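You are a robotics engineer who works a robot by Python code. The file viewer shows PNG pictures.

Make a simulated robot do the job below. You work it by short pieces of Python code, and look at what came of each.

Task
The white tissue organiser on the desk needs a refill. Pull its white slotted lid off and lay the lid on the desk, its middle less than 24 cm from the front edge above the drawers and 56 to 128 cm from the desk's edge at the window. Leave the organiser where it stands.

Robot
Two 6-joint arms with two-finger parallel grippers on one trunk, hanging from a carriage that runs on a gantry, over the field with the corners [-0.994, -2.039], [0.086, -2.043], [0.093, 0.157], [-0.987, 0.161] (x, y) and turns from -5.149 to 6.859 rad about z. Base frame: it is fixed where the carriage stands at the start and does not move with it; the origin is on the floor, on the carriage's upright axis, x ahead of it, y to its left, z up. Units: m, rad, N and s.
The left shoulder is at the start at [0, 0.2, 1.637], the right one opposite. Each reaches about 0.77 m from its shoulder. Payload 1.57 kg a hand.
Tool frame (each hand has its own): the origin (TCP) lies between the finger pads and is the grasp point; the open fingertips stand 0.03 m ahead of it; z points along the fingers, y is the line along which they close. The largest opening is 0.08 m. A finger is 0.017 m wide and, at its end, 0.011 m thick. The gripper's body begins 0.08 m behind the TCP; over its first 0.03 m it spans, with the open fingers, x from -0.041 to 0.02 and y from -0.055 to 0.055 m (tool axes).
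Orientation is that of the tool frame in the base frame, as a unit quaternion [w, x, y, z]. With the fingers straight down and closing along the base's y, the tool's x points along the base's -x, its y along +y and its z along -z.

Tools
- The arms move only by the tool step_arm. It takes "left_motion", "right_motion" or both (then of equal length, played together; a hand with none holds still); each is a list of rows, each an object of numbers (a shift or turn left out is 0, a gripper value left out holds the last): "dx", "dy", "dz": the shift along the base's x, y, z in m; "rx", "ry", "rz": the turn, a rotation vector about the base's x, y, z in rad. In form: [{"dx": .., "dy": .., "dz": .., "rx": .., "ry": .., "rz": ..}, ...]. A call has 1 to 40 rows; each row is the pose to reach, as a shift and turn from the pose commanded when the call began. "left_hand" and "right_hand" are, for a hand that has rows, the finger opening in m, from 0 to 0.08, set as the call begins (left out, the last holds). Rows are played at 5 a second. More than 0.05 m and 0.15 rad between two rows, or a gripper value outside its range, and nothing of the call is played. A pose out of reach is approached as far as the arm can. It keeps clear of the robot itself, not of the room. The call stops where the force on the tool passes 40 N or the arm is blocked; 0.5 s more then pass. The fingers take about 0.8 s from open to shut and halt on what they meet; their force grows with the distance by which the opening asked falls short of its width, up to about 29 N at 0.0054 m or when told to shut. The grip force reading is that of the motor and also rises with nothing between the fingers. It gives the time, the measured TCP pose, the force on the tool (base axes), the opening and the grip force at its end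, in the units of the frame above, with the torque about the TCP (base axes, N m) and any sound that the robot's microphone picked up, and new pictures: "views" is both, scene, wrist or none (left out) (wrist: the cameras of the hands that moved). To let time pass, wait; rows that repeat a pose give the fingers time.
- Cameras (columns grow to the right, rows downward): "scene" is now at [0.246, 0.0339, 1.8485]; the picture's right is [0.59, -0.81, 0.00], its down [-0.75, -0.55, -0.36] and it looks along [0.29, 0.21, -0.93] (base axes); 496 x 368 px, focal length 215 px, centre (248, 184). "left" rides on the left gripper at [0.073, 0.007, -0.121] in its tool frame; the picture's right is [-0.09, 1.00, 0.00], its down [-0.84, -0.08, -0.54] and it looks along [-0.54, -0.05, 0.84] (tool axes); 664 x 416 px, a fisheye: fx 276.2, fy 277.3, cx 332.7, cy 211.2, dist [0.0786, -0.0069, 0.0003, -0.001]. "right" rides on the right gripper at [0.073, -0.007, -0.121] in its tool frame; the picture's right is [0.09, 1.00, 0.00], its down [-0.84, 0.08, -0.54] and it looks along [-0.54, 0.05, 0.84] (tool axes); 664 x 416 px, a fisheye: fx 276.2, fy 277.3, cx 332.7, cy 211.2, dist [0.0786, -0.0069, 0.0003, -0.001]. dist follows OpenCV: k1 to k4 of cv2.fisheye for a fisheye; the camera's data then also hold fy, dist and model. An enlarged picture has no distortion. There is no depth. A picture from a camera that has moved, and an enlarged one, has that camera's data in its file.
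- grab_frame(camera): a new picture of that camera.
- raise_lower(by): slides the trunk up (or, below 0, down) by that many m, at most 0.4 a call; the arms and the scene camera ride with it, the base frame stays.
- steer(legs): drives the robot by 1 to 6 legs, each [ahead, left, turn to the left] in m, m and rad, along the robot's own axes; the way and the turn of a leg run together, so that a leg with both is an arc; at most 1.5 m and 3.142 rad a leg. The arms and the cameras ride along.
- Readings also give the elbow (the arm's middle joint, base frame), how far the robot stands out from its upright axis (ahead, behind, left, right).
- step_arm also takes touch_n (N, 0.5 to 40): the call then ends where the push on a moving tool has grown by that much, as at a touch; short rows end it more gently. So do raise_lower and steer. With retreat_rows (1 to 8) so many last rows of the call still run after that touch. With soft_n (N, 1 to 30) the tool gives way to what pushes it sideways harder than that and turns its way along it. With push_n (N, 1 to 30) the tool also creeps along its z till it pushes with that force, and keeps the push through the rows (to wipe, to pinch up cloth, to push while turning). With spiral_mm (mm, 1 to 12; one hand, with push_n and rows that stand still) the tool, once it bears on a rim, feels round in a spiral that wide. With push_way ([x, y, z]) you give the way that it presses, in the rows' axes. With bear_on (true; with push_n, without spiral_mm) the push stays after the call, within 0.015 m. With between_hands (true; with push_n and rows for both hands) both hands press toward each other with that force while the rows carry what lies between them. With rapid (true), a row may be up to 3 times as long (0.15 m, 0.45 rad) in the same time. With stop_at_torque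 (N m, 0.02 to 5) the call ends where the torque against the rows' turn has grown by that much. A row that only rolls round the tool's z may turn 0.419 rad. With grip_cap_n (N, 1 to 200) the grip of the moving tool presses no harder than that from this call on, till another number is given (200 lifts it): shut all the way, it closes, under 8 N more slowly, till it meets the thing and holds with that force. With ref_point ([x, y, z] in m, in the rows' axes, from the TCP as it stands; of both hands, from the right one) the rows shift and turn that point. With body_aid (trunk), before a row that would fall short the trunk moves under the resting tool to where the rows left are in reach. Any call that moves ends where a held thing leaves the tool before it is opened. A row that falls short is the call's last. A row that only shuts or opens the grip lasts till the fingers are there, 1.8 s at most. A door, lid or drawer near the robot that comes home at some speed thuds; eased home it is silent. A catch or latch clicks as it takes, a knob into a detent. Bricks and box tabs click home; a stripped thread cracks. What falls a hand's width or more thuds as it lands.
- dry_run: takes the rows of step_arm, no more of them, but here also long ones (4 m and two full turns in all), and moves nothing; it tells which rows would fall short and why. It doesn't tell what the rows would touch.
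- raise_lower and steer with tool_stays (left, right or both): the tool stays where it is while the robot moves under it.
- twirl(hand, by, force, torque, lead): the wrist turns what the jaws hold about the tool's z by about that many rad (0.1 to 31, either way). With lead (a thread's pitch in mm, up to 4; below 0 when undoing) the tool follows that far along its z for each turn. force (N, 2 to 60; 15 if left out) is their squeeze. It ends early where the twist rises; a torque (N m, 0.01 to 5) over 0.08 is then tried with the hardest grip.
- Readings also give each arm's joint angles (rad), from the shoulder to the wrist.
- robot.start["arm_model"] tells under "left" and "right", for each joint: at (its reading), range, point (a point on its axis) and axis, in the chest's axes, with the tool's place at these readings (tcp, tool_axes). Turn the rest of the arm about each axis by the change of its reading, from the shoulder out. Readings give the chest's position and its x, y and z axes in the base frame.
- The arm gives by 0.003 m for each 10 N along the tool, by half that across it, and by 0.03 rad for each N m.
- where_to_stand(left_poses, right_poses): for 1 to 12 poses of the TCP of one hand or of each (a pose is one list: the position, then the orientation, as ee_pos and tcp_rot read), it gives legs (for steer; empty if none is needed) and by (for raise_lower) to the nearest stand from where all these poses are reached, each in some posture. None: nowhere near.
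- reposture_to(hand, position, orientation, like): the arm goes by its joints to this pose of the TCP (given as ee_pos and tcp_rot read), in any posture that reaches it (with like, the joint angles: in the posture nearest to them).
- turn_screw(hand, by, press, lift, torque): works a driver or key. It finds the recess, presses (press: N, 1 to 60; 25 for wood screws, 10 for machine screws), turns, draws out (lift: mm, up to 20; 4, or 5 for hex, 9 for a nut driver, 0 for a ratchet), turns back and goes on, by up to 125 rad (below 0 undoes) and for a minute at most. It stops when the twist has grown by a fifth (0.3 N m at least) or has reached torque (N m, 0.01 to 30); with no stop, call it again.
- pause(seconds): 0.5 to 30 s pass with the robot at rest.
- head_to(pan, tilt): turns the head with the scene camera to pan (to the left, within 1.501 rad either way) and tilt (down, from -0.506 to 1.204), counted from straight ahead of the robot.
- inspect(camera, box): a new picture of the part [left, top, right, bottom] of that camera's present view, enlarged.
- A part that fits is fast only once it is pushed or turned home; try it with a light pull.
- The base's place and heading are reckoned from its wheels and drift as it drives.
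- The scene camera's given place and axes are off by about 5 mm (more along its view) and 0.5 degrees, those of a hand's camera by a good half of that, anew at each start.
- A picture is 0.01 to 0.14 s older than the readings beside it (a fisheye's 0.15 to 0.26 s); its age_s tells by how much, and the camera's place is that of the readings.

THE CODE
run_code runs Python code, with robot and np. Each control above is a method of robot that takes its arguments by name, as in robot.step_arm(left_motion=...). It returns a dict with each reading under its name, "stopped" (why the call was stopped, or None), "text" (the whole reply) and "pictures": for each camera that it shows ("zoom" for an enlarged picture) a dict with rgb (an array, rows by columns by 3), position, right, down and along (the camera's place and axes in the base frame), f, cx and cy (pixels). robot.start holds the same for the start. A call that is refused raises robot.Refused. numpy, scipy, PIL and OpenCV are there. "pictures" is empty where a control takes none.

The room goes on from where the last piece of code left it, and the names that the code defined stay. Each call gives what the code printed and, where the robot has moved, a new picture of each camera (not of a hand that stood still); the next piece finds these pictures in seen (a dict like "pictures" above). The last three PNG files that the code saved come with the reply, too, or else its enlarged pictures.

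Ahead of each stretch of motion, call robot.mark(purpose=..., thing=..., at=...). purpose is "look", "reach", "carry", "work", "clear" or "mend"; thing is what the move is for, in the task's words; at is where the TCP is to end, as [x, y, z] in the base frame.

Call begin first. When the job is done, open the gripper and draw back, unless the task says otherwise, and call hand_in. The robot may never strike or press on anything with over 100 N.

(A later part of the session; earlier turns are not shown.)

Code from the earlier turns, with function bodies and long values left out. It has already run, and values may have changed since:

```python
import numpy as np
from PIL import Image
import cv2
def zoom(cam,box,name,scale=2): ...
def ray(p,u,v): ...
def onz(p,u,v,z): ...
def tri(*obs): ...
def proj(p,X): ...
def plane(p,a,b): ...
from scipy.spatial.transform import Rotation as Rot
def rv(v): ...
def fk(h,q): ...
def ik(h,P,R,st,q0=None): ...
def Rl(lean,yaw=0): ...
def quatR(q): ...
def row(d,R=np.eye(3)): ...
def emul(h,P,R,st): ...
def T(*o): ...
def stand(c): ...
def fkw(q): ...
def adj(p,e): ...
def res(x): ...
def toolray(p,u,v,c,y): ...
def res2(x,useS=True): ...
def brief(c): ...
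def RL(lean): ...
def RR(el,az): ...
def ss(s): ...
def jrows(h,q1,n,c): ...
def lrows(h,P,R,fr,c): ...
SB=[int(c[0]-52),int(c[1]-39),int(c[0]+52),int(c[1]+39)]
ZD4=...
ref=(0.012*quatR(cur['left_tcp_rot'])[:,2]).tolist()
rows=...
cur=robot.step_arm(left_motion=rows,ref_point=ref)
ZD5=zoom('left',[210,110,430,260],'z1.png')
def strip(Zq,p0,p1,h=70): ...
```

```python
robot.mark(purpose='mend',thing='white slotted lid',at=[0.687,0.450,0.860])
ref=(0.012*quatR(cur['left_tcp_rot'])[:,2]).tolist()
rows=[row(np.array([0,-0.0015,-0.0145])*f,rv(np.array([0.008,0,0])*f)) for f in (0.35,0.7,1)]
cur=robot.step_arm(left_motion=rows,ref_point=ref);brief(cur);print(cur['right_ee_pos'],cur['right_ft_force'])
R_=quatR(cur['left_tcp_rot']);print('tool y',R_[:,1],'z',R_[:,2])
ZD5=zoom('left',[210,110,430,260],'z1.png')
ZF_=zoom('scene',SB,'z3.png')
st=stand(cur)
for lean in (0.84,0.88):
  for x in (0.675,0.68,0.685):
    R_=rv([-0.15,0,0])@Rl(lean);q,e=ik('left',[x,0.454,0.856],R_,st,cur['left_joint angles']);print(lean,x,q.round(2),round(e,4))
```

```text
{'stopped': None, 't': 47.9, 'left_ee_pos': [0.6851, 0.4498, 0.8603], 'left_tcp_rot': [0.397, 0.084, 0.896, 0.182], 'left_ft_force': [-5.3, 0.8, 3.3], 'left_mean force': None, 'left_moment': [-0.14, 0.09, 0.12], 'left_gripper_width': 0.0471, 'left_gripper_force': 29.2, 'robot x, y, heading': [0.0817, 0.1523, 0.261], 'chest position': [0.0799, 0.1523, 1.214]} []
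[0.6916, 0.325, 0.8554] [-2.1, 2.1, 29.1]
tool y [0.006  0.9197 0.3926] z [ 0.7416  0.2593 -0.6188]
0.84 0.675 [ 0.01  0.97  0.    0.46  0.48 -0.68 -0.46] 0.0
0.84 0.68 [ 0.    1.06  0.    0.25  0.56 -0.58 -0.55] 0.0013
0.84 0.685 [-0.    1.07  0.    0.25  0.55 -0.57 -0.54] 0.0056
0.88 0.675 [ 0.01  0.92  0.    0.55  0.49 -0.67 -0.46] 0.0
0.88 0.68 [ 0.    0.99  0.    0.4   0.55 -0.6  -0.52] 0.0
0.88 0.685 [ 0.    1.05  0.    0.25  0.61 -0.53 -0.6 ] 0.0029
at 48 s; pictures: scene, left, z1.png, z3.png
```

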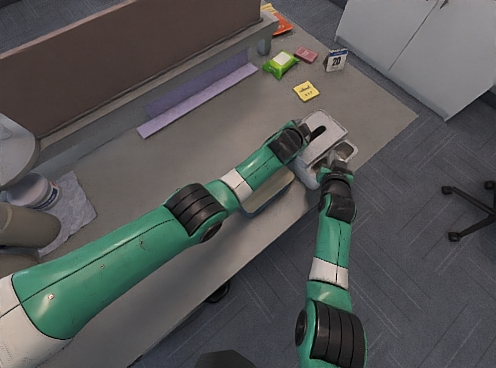

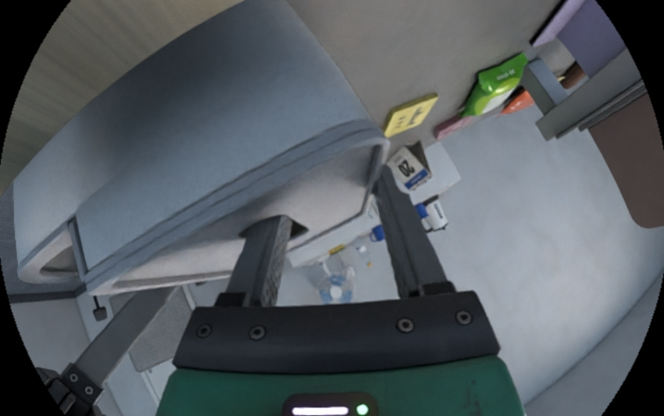

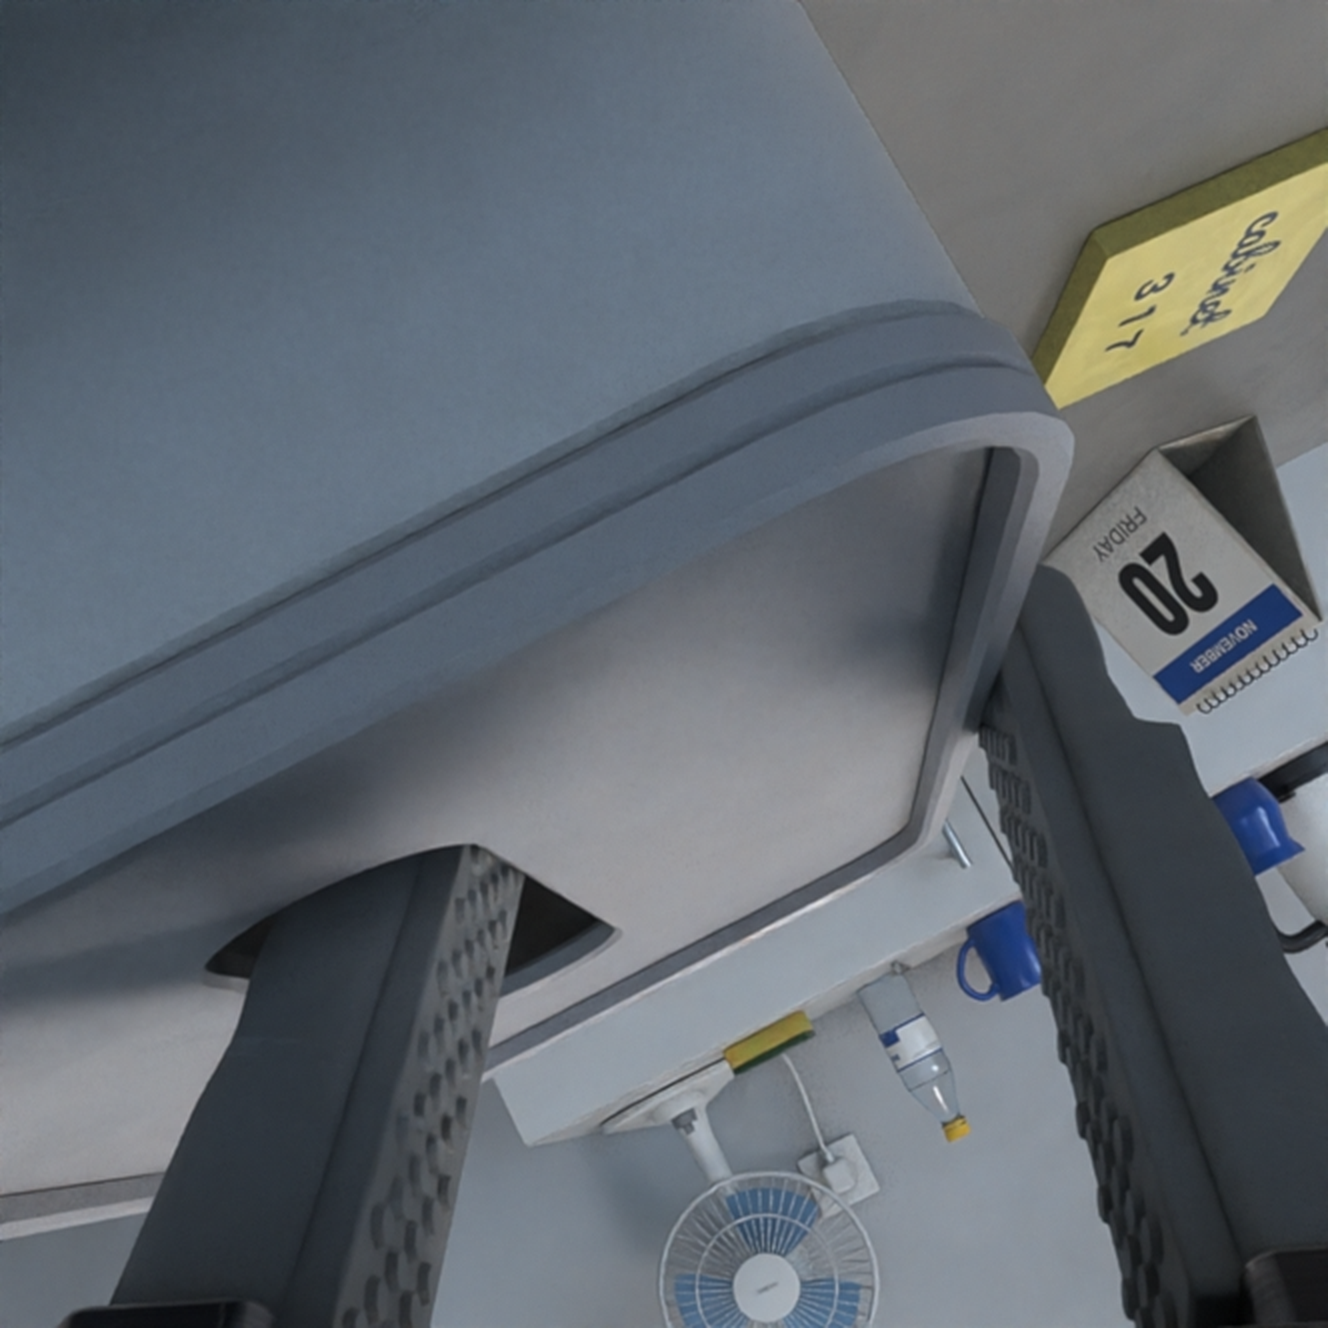

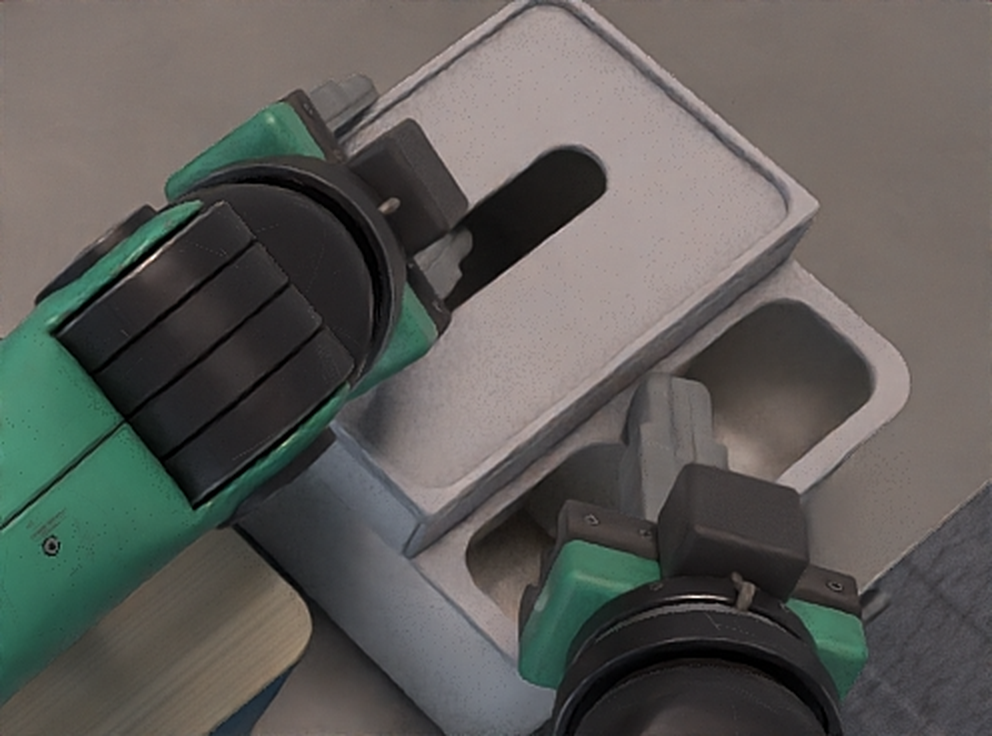

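```python
R3=rv([0,0,-0.008])@rv([-0.15,0,0])@Rl(0.9)
P3=np.array([0.677,0.455,0.857])
print(ik('left',P3,R3,st,cur['left_joint angles']),ik('left',P3+[0,0.003,0.009],rv([-0.12,0,0])@R3,st,cur['left_joint angles']))
Pc=np.array([0.6868,0.4495,0.8592]);Rc0=rv([0.004,-0.003,-0.004])@quatR(cur['left_tcp_rot'])
w=Rot.from_matrix(R3@Rc0.T).as_rotvec()
rows=[]
for f in (0,0.02,0.12,0.28,0.46,0.64,0.8,0.93,1):
    P=np.array([Pc[0]+(P3[0]-Pc[0])*f,0.453+0.002*f*f,0.861+(P3[2]-0.861)*f*f])
    rows.append(row(P-Pc,rv(w*f)))
t=robot.dry_run(left_motion=rows)['text'];print(t)
if 'short' not in t:
    robot.mark(purpose='mend',thing='white slotted lid',at=P3.tolist())
    cur=robot.step_arm(left_motion=rows,left_hand=0.059);brief(cur);print(cur['right_ee_pos'],cur['right_ft_force'],cur['left_joint angles'])
    if not cur['stopped'] and np.linalg.norm(cur['left_ft_force'])<5:
        cur=robot.step_arm(left_motion=[row([0,0,0])],left_hand=0.0);brief(cur)
    ZD4=zoom('left',[210,110,470,280],'z1.png')
    ZE=zoom('right',[380,150,664,380],'z2.png',1)
    ZF_=zoom('scene',SB,'z3.png')
```

```text
(array([ 0.0117,  0.9224,  0.    ,  0.5233,  0.533 , -0.6468, -0.5026]), 1.9710924603176512e-13) (array([ 0.0492,  1.1303,  0.    ,  0.0784,  0.9082, -0.5361, -0.8291]), 2.6288252533863372e-11)
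every row is in reach
{'stopped': None, 't': 51.1, 'left_ee_pos': [0.6748, 0.4522, 0.856], 'left_tcp_rot': [0.434, -0.029, 0.898, -0.066], 'left_ft_force': [-0.3, -0.7, 0.1], 'left_mean force': None, 'left_moment': [-0.03, -0.02, 0.05], 'left_gripper_width': 0.059, 'left_gripper_force': 0.1, 'robot x, y, heading': [0.0818, 0.1523, 0.261], 'chest position': [0.0804, 0.152, 1.2137]} []
[0.692, 0.3249, 0.8553] [-4.5, 0.6, 29.1] [0.012, 0.881, 0.0, 0.606, 0.497, -0.681, -0.463]
{'stopped': None, 't': 56.2, 'left_ee_pos': [0.6762, 0.4519, 0.8556], 'left_tcp_rot': [0.431, -0.028, 0.9, -0.065], 'left_ft_force': [1.5, -2.9, -0.1], 'left_mean force': [-1.27, -3.17, 1.22], 'left_moment': [0.12, 0.16, 0.24], 'left_gripper_width': 0.051, 'left_gripper_force': 29.0, 'robot x, y, heading': [0.0818, 0.1523, 0.261], 'chest position': [0.081, 0.1524, 1.2137]} []
at 58 s; pictures: scene, left, z1.png, z2.png, z3.png
```

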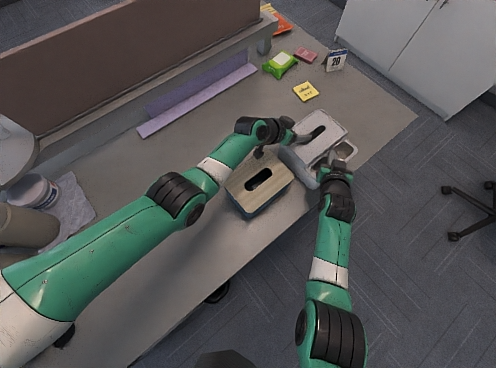

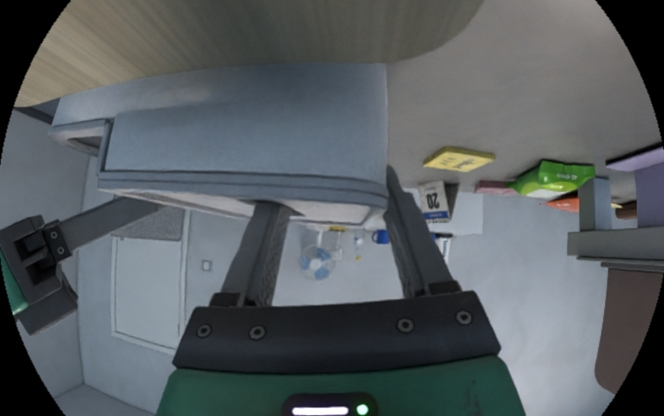

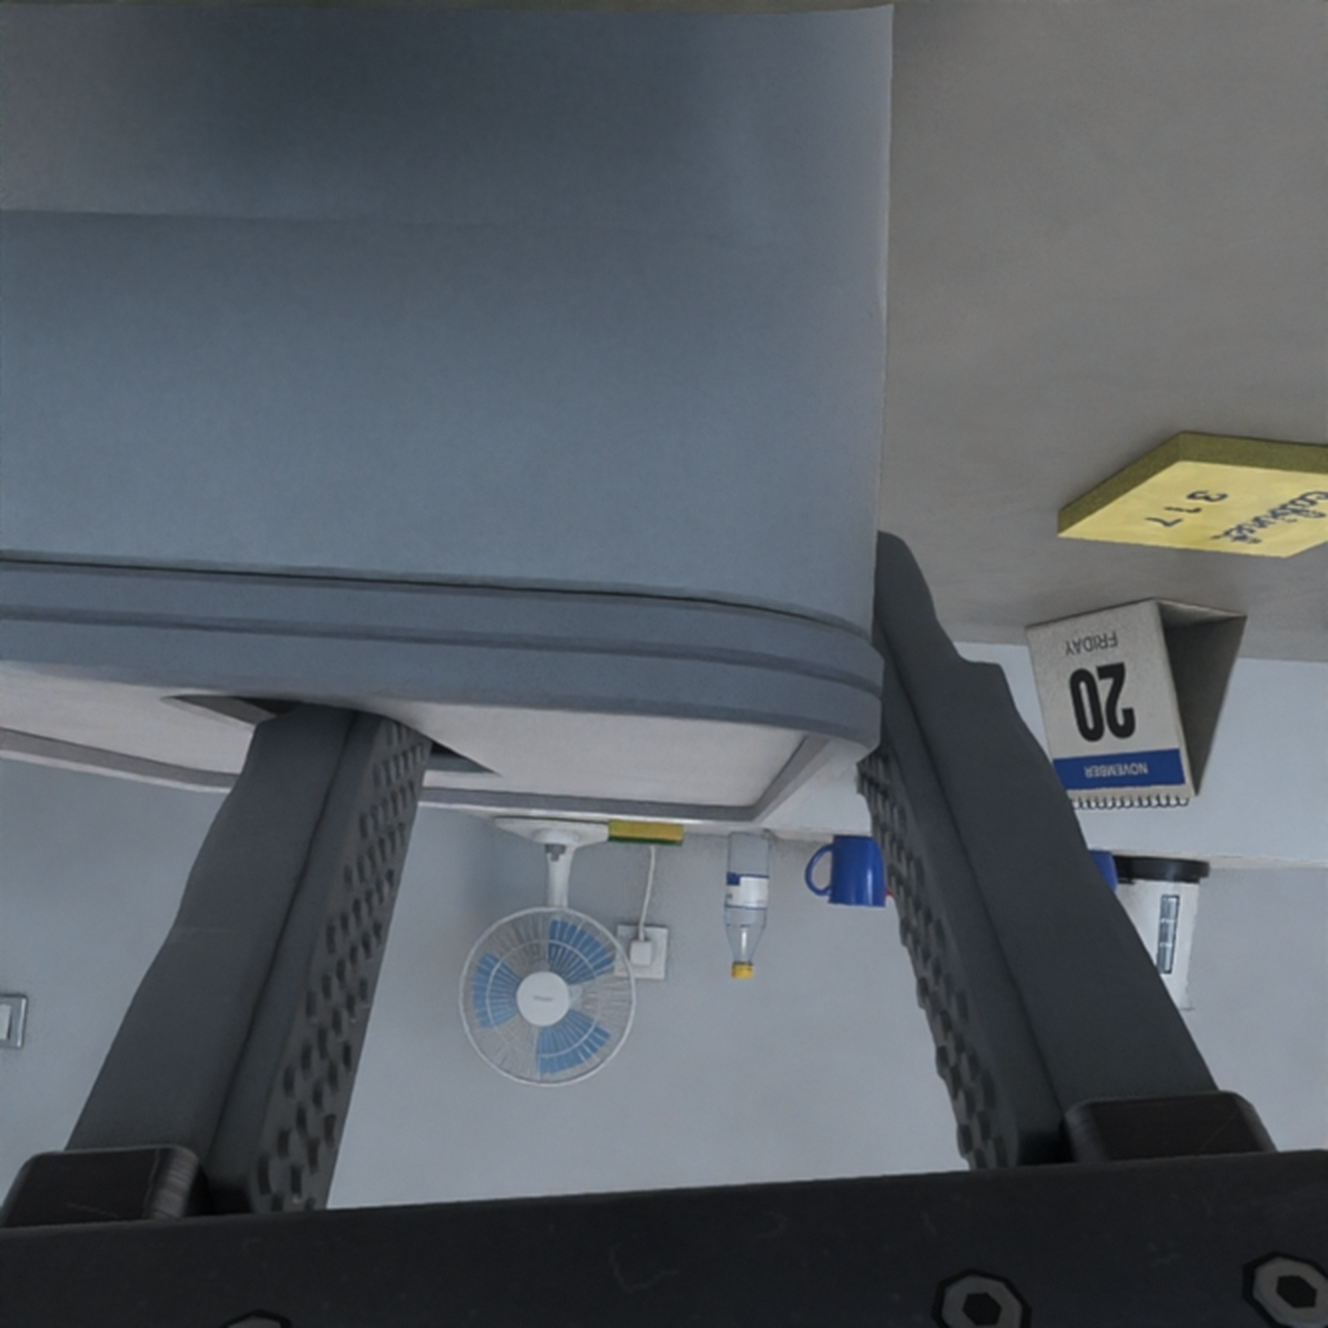

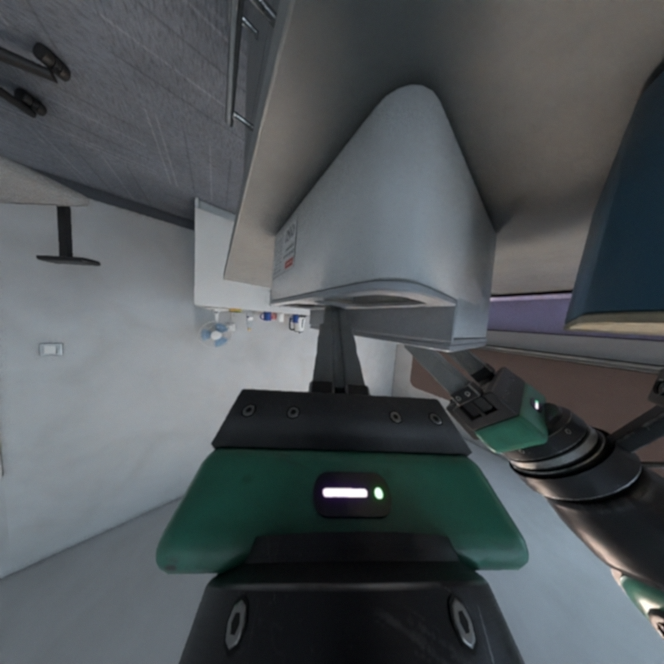

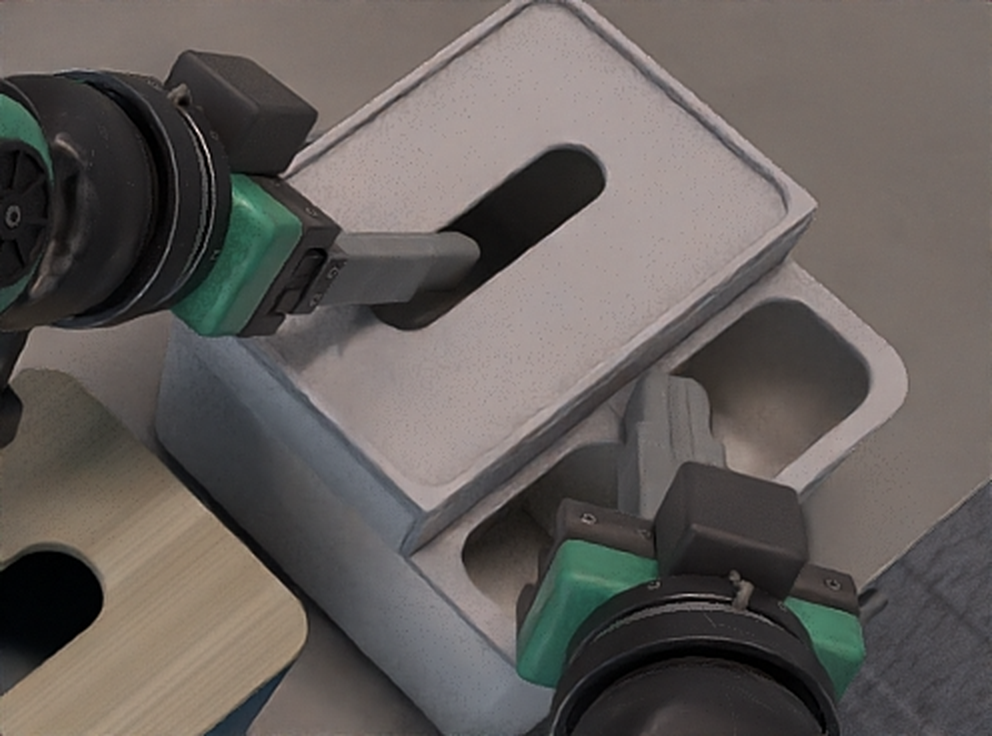

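```python
robot.mark(purpose='mend',thing='white tissue organiser',at=[0.692,0.324,0.859])
cur=robot.step_arm(right_motion=[row([-0.001,-0.001,0.004]),row([-0.002,-0.002,0.008])]);print(cur['text'])
```

```text
t: 59.0
left_ee_pos: [0.6747, 0.4493, 0.8561]
left_tcp_rot: [0.433, -0.018, 0.899, -0.067]
left_ft_force: [-2.0, -7.2, 1.4]
left_moment: [0.21, -0.1, -0.28]
left_gripper_width: 0.0507
left_gripper_force: 29.0
left_joint angles: [0.012, 0.874, 0.0, 0.621, 0.503, -0.695, -0.482]
left_elbow: [0.2715, 0.4113, 1.0456]
right_ee_pos: [0.6898, 0.3236, 0.8552]
right_tcp_rot: [0.48, -0.249, 0.828, 0.148]
right_ft_force: [4.5, 7.3, 12.7]
right_moment: [0.41, -0.29, -0.01]
right_gripper_width: 0.0
right_gripper_force: 23.0
right_joint angles: [-0.314, 0.799, 0.0, 0.658, 0.045, -0.405, -0.044]
right_elbow: [0.3338, 0.0884, 1.0261]
right joints allow a turn about the tool's z of: [2.967, -2.967]
trunk travel left (down, up): [-0.213, 0.423]
robot x, y, heading: [0.0818, 0.1523, 0.261]
stands out: [0.688, 0.094, 0.264, 0.279]
chest position: [0.0808, 0.1524, 1.2135]
chest axes: [[0.9672, 0.2539, 0.0015], [-0.2539, 0.9672, 0.0002], [-0.0014, -0.0005, 1.0]]
head pan, tilt: [0.635, 1.201]
at 59 s; pictures: scene, right
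```

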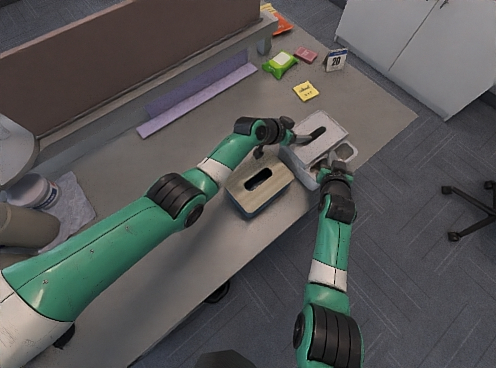

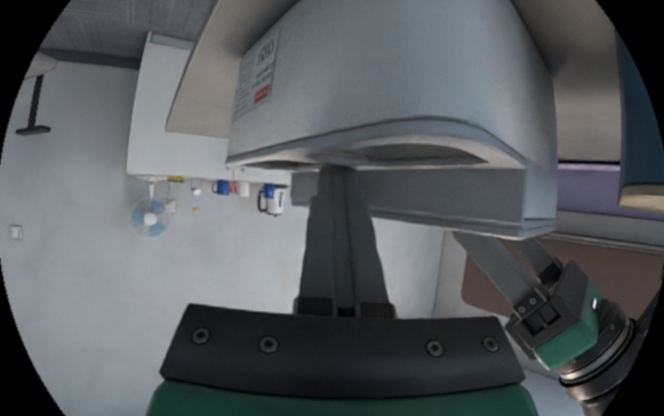

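```python
robot.mark(purpose='work',thing='white slotted lid',at=[0.675,0.452,0.866])
fr=(0.1,0.25,0.45,0.65,0.85,1)
lr=[row(np.array([0,0,0.011])*f,rv(np.array([-0.06,0,0])*f)) for f in fr]
rr=[row(np.array([0.0005,0.003,0.007])*f) for f in (0.6,1,1,1,1,1)]
t=robot.dry_run(left_motion=lr,right_motion=rr)['text'];print(t)
if 'short' not in t:
    cur=robot.step_arm(left_motion=lr,right_motion=rr);print(cur['text'])
    ZD4=zoom('left',[210,110,470,280],'z1.png')
    ZE=zoom('right',[220,60,560,290],'z2.png')
    ZF_=zoom('scene',SB,'z3.png')
```

```text
every row is in reach
t: 61.4
left_ee_pos: [0.6729, 0.451, 0.8586]
left_tcp_rot: [0.426, -0.029, 0.901, -0.077]
left_ft_force: [0.9, -2.9, -11.3]
left_moment: [1.32, 0.1, 0.0]
left_gripper_width: 0.0501
left_gripper_force: 29.2
left_joint angles: [0.019, 0.888, 0.0, 0.62, 0.504, -0.724, -0.456]
left_elbow: [0.2753, 0.4149, 1.046]
right_ee_pos: [0.6863, 0.3225, 0.86]
right_tcp_rot: [0.475, -0.252, 0.83, 0.146]
right_ft_force: [-0.9, 3.5, 10.7]
right_moment: [0.23, -0.12, 0.08]
right_gripper_width: 0.0
right_gripper_force: 22.7
right_joint angles: [-0.316, 0.792, 0.0, 0.703, 0.037, -0.456, -0.04]
right_elbow: [0.332, 0.0863, 1.0225]
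left joints allow a turn about the tool's z of: [2.443, -3.491]
right joints allow a turn about the tool's z of: [2.967, -2.967]
trunk travel left (down, up): [-0.213, 0.423]
robot x, y, heading: [0.0818, 0.1523, 0.261]
stands out: [0.686, 0.094, 0.264, 0.279]
chest position: [0.0794, 0.1528, 1.214]
chest axes: [[0.9672, 0.2539, 0.0001], [-0.2539, 0.9672, 0.0], [-0.0001, 0.0, 1.0]]
head pan, tilt: [0.635, 1.201]
heard: pop
at 63 s; pictures: scene, right, left, z1.png, z2.png, z3.png
```

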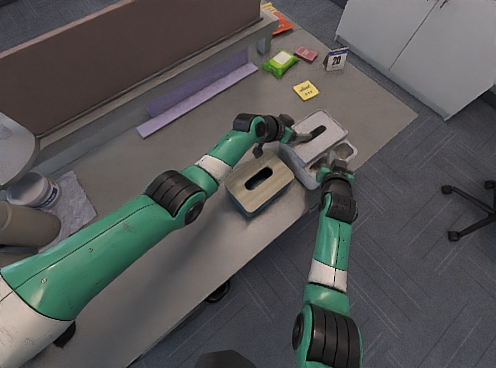

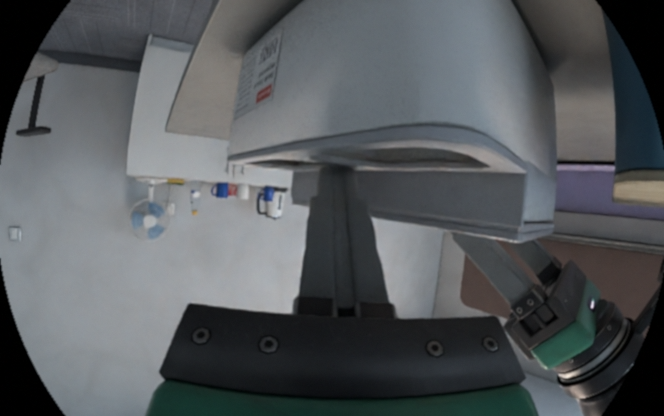

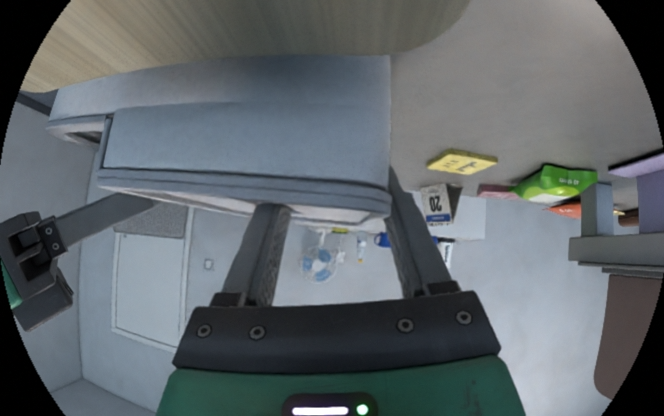

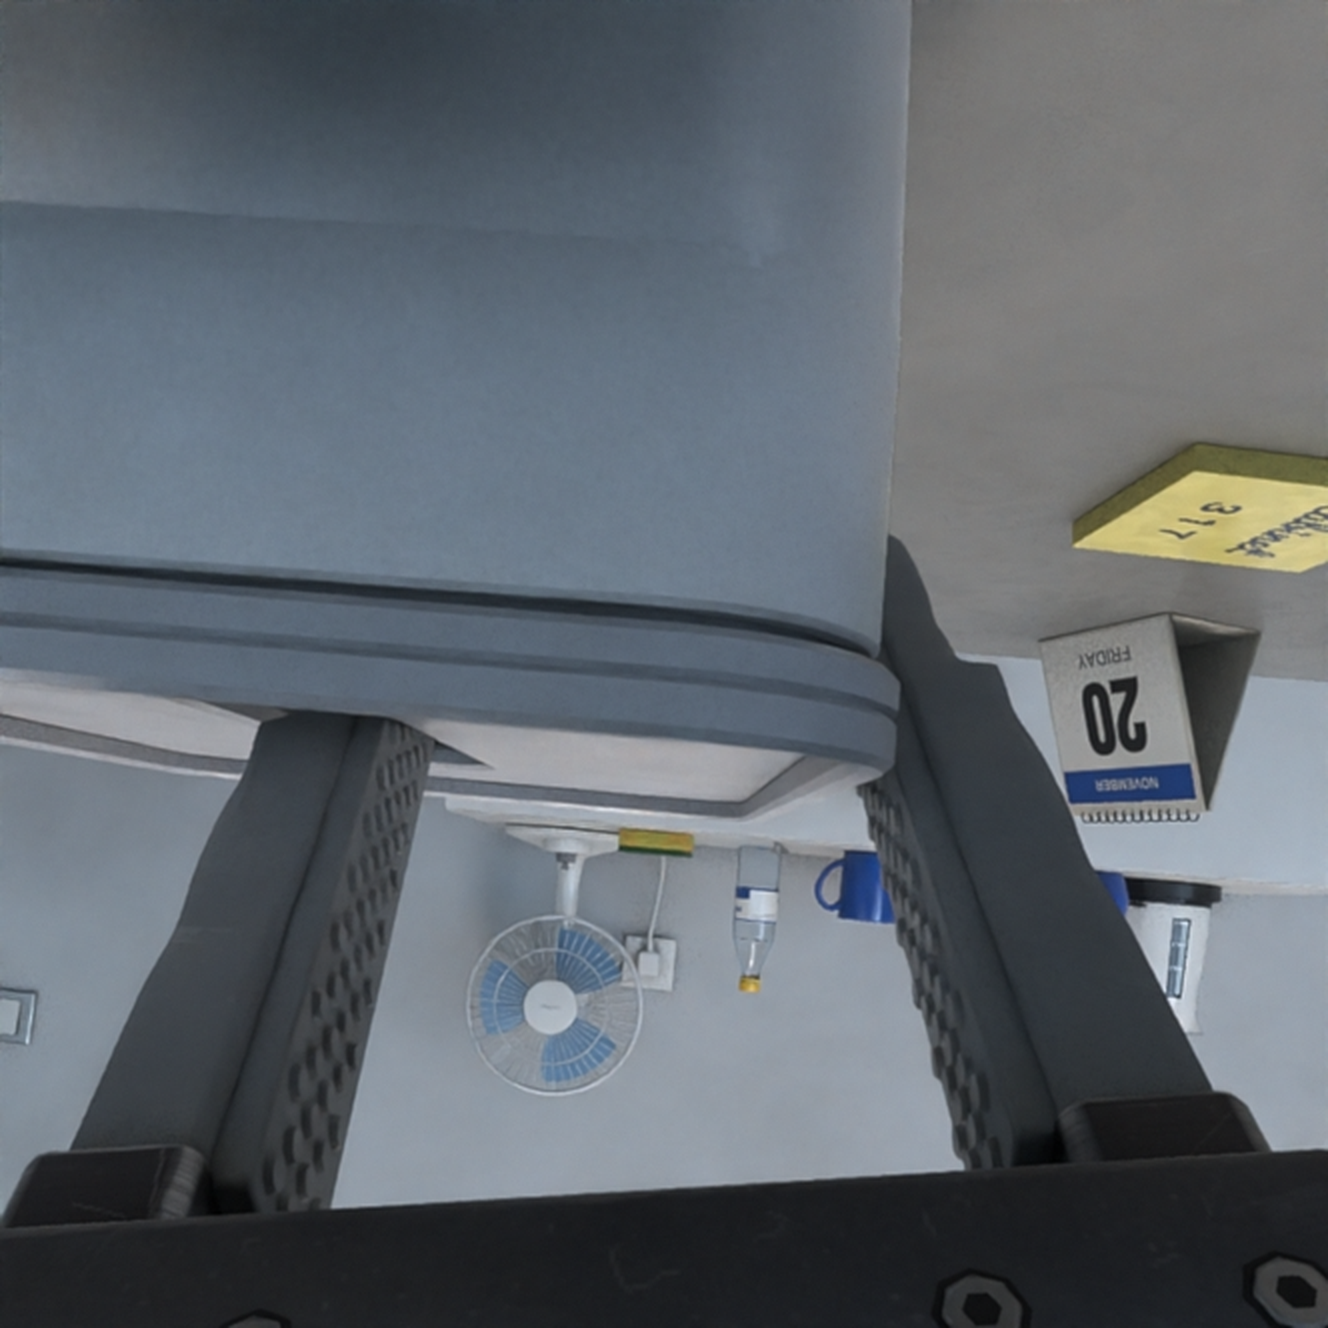

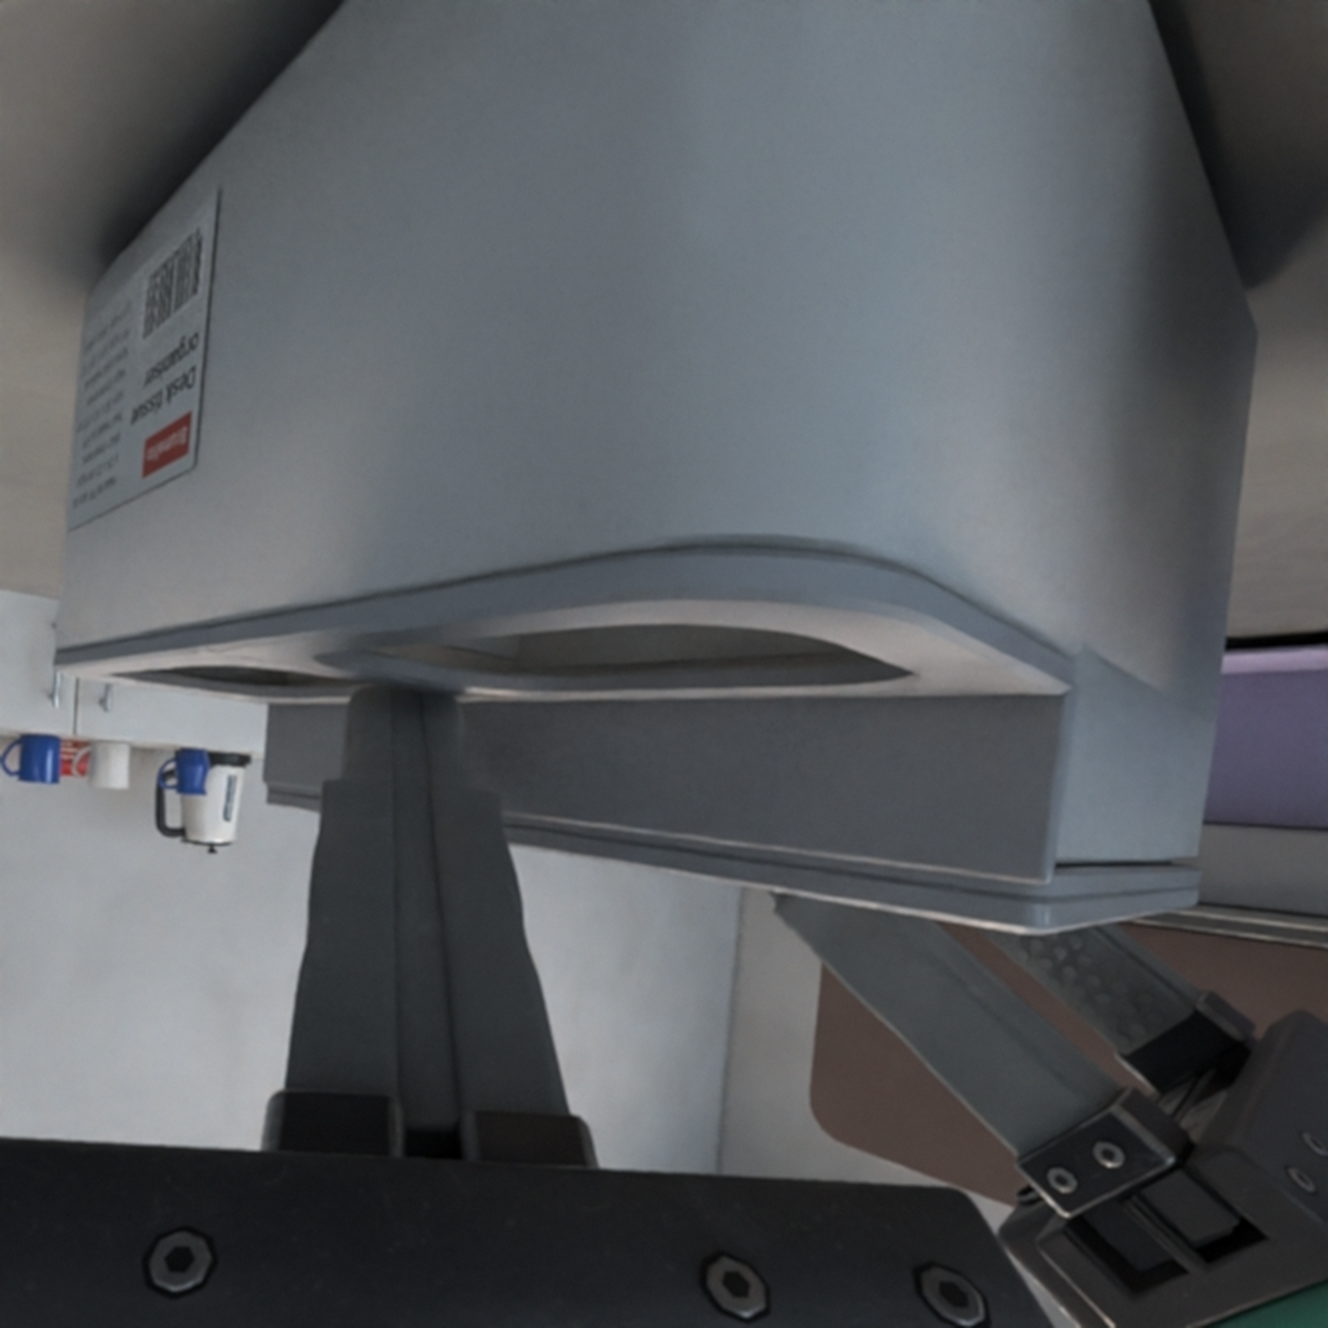

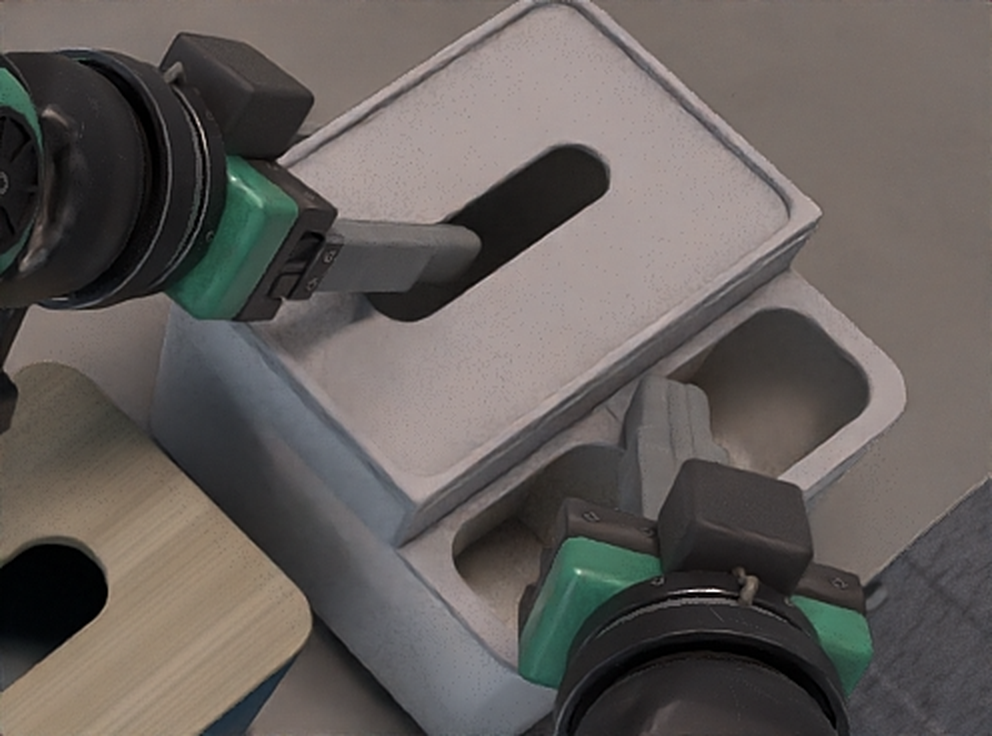

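```python
robot.mark(purpose='clear',thing='white tissue organiser',at=[0.66,0.27,0.89])
lr=[row(np.array([0,0,-0.0095])*f,rv(np.array([0.037,0,0])*f)) for f in (0.4,0.8,1,1,1,1)]
rr=[row(d) for d in ([0,0,0.001],[0,0,0.004],[-0.002,-0.004,0.012],[-0.011,-0.022,0.024],[-0.022,-0.043,0.032],[-0.026,-0.052,0.034])]
t=robot.dry_run(left_motion=lr,right_motion=rr)['text'];print(t)
if 'short' not in t:
    cur=robot.step_arm(left_motion=lr,right_motion=rr);print(cur['text'])
    ZD4=zoom('left',[210,110,470,280],'z1.png')
    ZF_=zoom('scene',SB,'z3.png')
    R_=quatR(cur['left_tcp_rot']);print('tool y',R_[:,1],'z',R_[:,2])
```

```text
every row is in reach
t: 65.8
left_ee_pos: [0.6726, 0.4522, 0.857]
left_tcp_rot: [0.432, -0.03, 0.898, -0.075]
left_ft_force: [0.1, -0.5, 1.1]
left_moment: [0.25, -0.11, -0.06]
left_gripper_width: 0.0499
left_gripper_force: 29.2
left_joint angles: [0.019, 0.885, 0.0, 0.604, 0.522, -0.693, -0.475]
left_elbow: [0.2751, 0.4127, 1.046]
right_ee_pos: [0.6608, 0.2665, 0.8883]
right_tcp_rot: [0.468, -0.253, 0.835, 0.141]
right_ft_force: [0.0, -0.3, -0.5]
right_moment: [0.01, -0.02, -0.03]
right_gripper_width: 0.0
right_gripper_force: 22.9
right_joint angles: [-0.244, 0.55, 0.0, 1.304, 0.098, -0.836, -0.113]
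right_elbow: [0.2961, 0.0496, 0.9731]
left joints allow a turn about the tool's z of: [2.443, -3.491]
right joints allow a turn about the tool's z of: [3.142, -2.793]
trunk travel left (down, up): [-0.213, 0.423]
robot x, y, heading: [0.0818, 0.1523, 0.261]
stands out: [0.687, 0.094, 0.264, 0.276]
chest position: [0.0794, 0.1528, 1.2141]
chest axes: [[0.9672, 0.2539, 0.0001], [-0.2539, 0.9672, 0.0], [-0.0001, 0.0, 1.0]]
head pan, tilt: [0.635, 1.201]
tool y [ 0.0109  0.9869 -0.1607] z [ 0.7807 -0.1088 -0.6153]
at 67 s; pictures: scene, right, z1.png, z3.png
```

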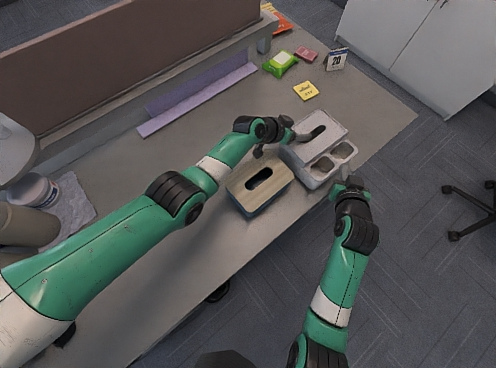

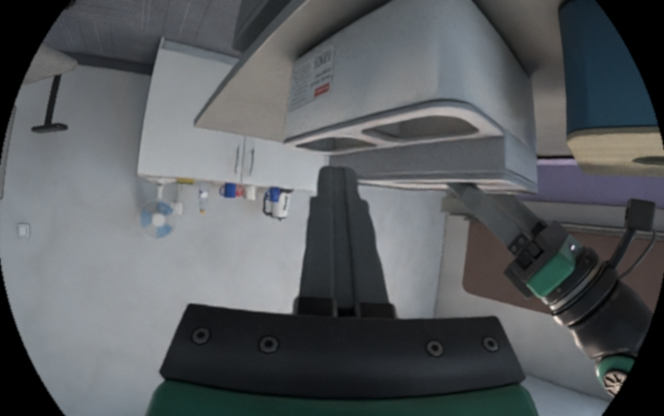

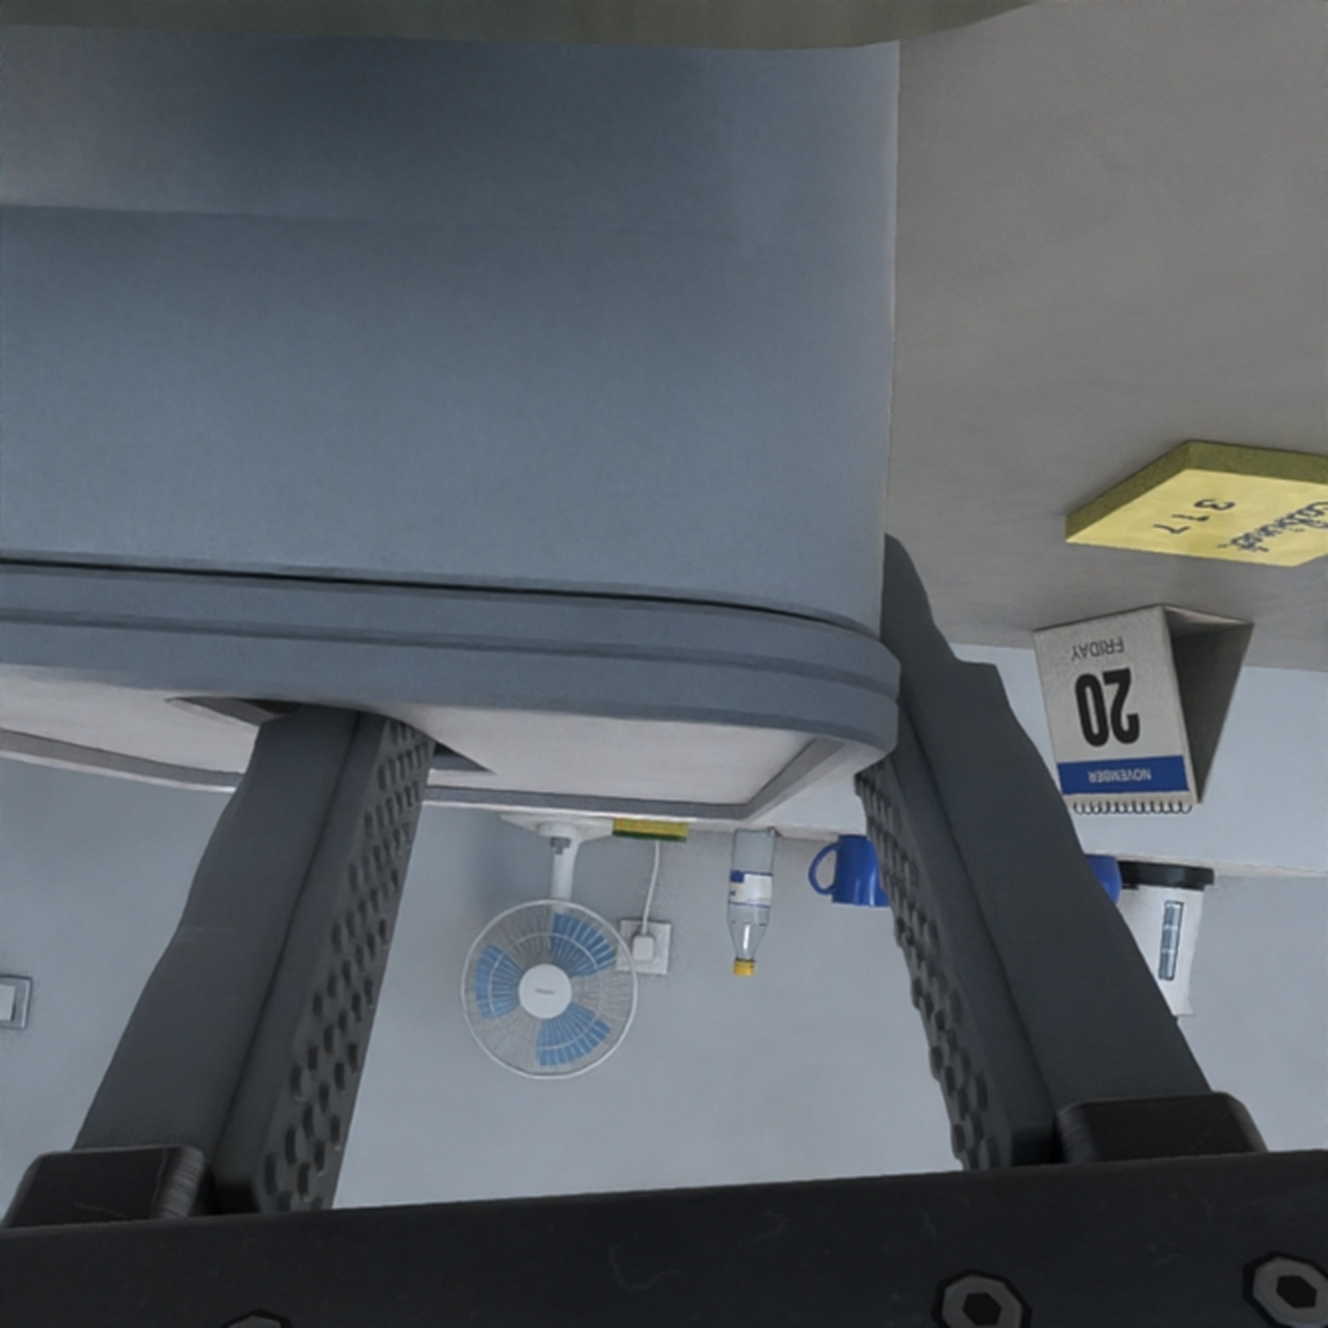

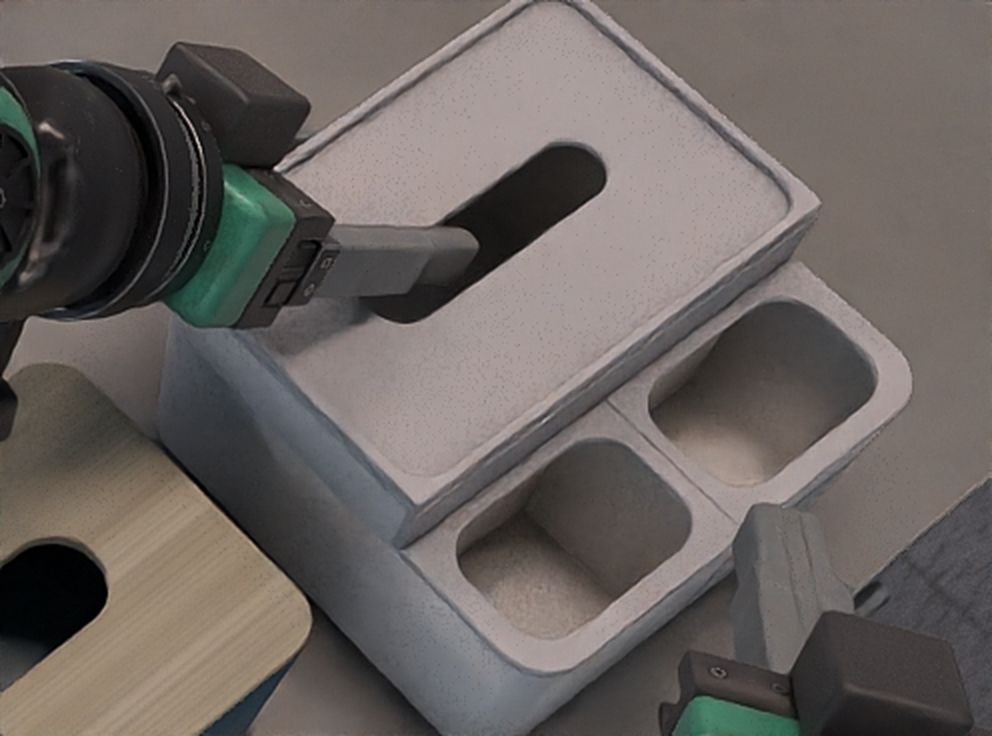

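```python
R4=rv([0,0,-0.03])@rv([0.22,0,0])@Rl(0.85)
P4=np.array([0.705,0.4498,0.8533])-0.021*R4[:,2];print(P4)
Pc=np.array(cur['left_ee_pos']);Rc0=rv([-0.007,0.003,0.002])@quatR(cur['left_tcp_rot'])
w=Rot.from_matrix(R4@Rc0.T).as_rotvec()
rows=[]
for f in (0,0.02,0.14,0.36,0.62,0.86,1):
    d=(P4-Pc)*f;d[1]=(P4-Pc)[1]*f**1.5
    rows.append(row(d,rv(w*f)))
t=robot.dry_run(left_motion=rows)['text'];print(t)
if 'short' not in t:
    robot.mark(purpose='reach',thing='white slotted lid',at=P4.tolist())
    cur=robot.step_arm(left_motion=rows,left_hand=0.059);brief(cur)
    ZD4=zoom('left',[210,110,430,260],'z1.png')
    ZF_=zoom('scene',SB,'z3.png')
```

```text
[0.6891 0.4473 0.8668]
every row is in reach
{'stopped': None, 't': 72.1, 'left_ee_pos': [0.6894, 0.4493, 0.8668], 'left_tcp_rot': [0.412, 0.059, 0.904, 0.093], 'left_ft_force': [0.1, 0.3, -0.1], 'left_mean force': None, 'left_moment': [0.02, 0.0, -0.02], 'left_gripper_width': 0.0588, 'left_gripper_force': 0.0, 'robot x, y, heading': [0.0818, 0.1523, 0.261], 'chest position': [0.0794, 0.1528, 1.2141]} []
at 72 s; pictures: scene, left, z1.png, z3.png
```

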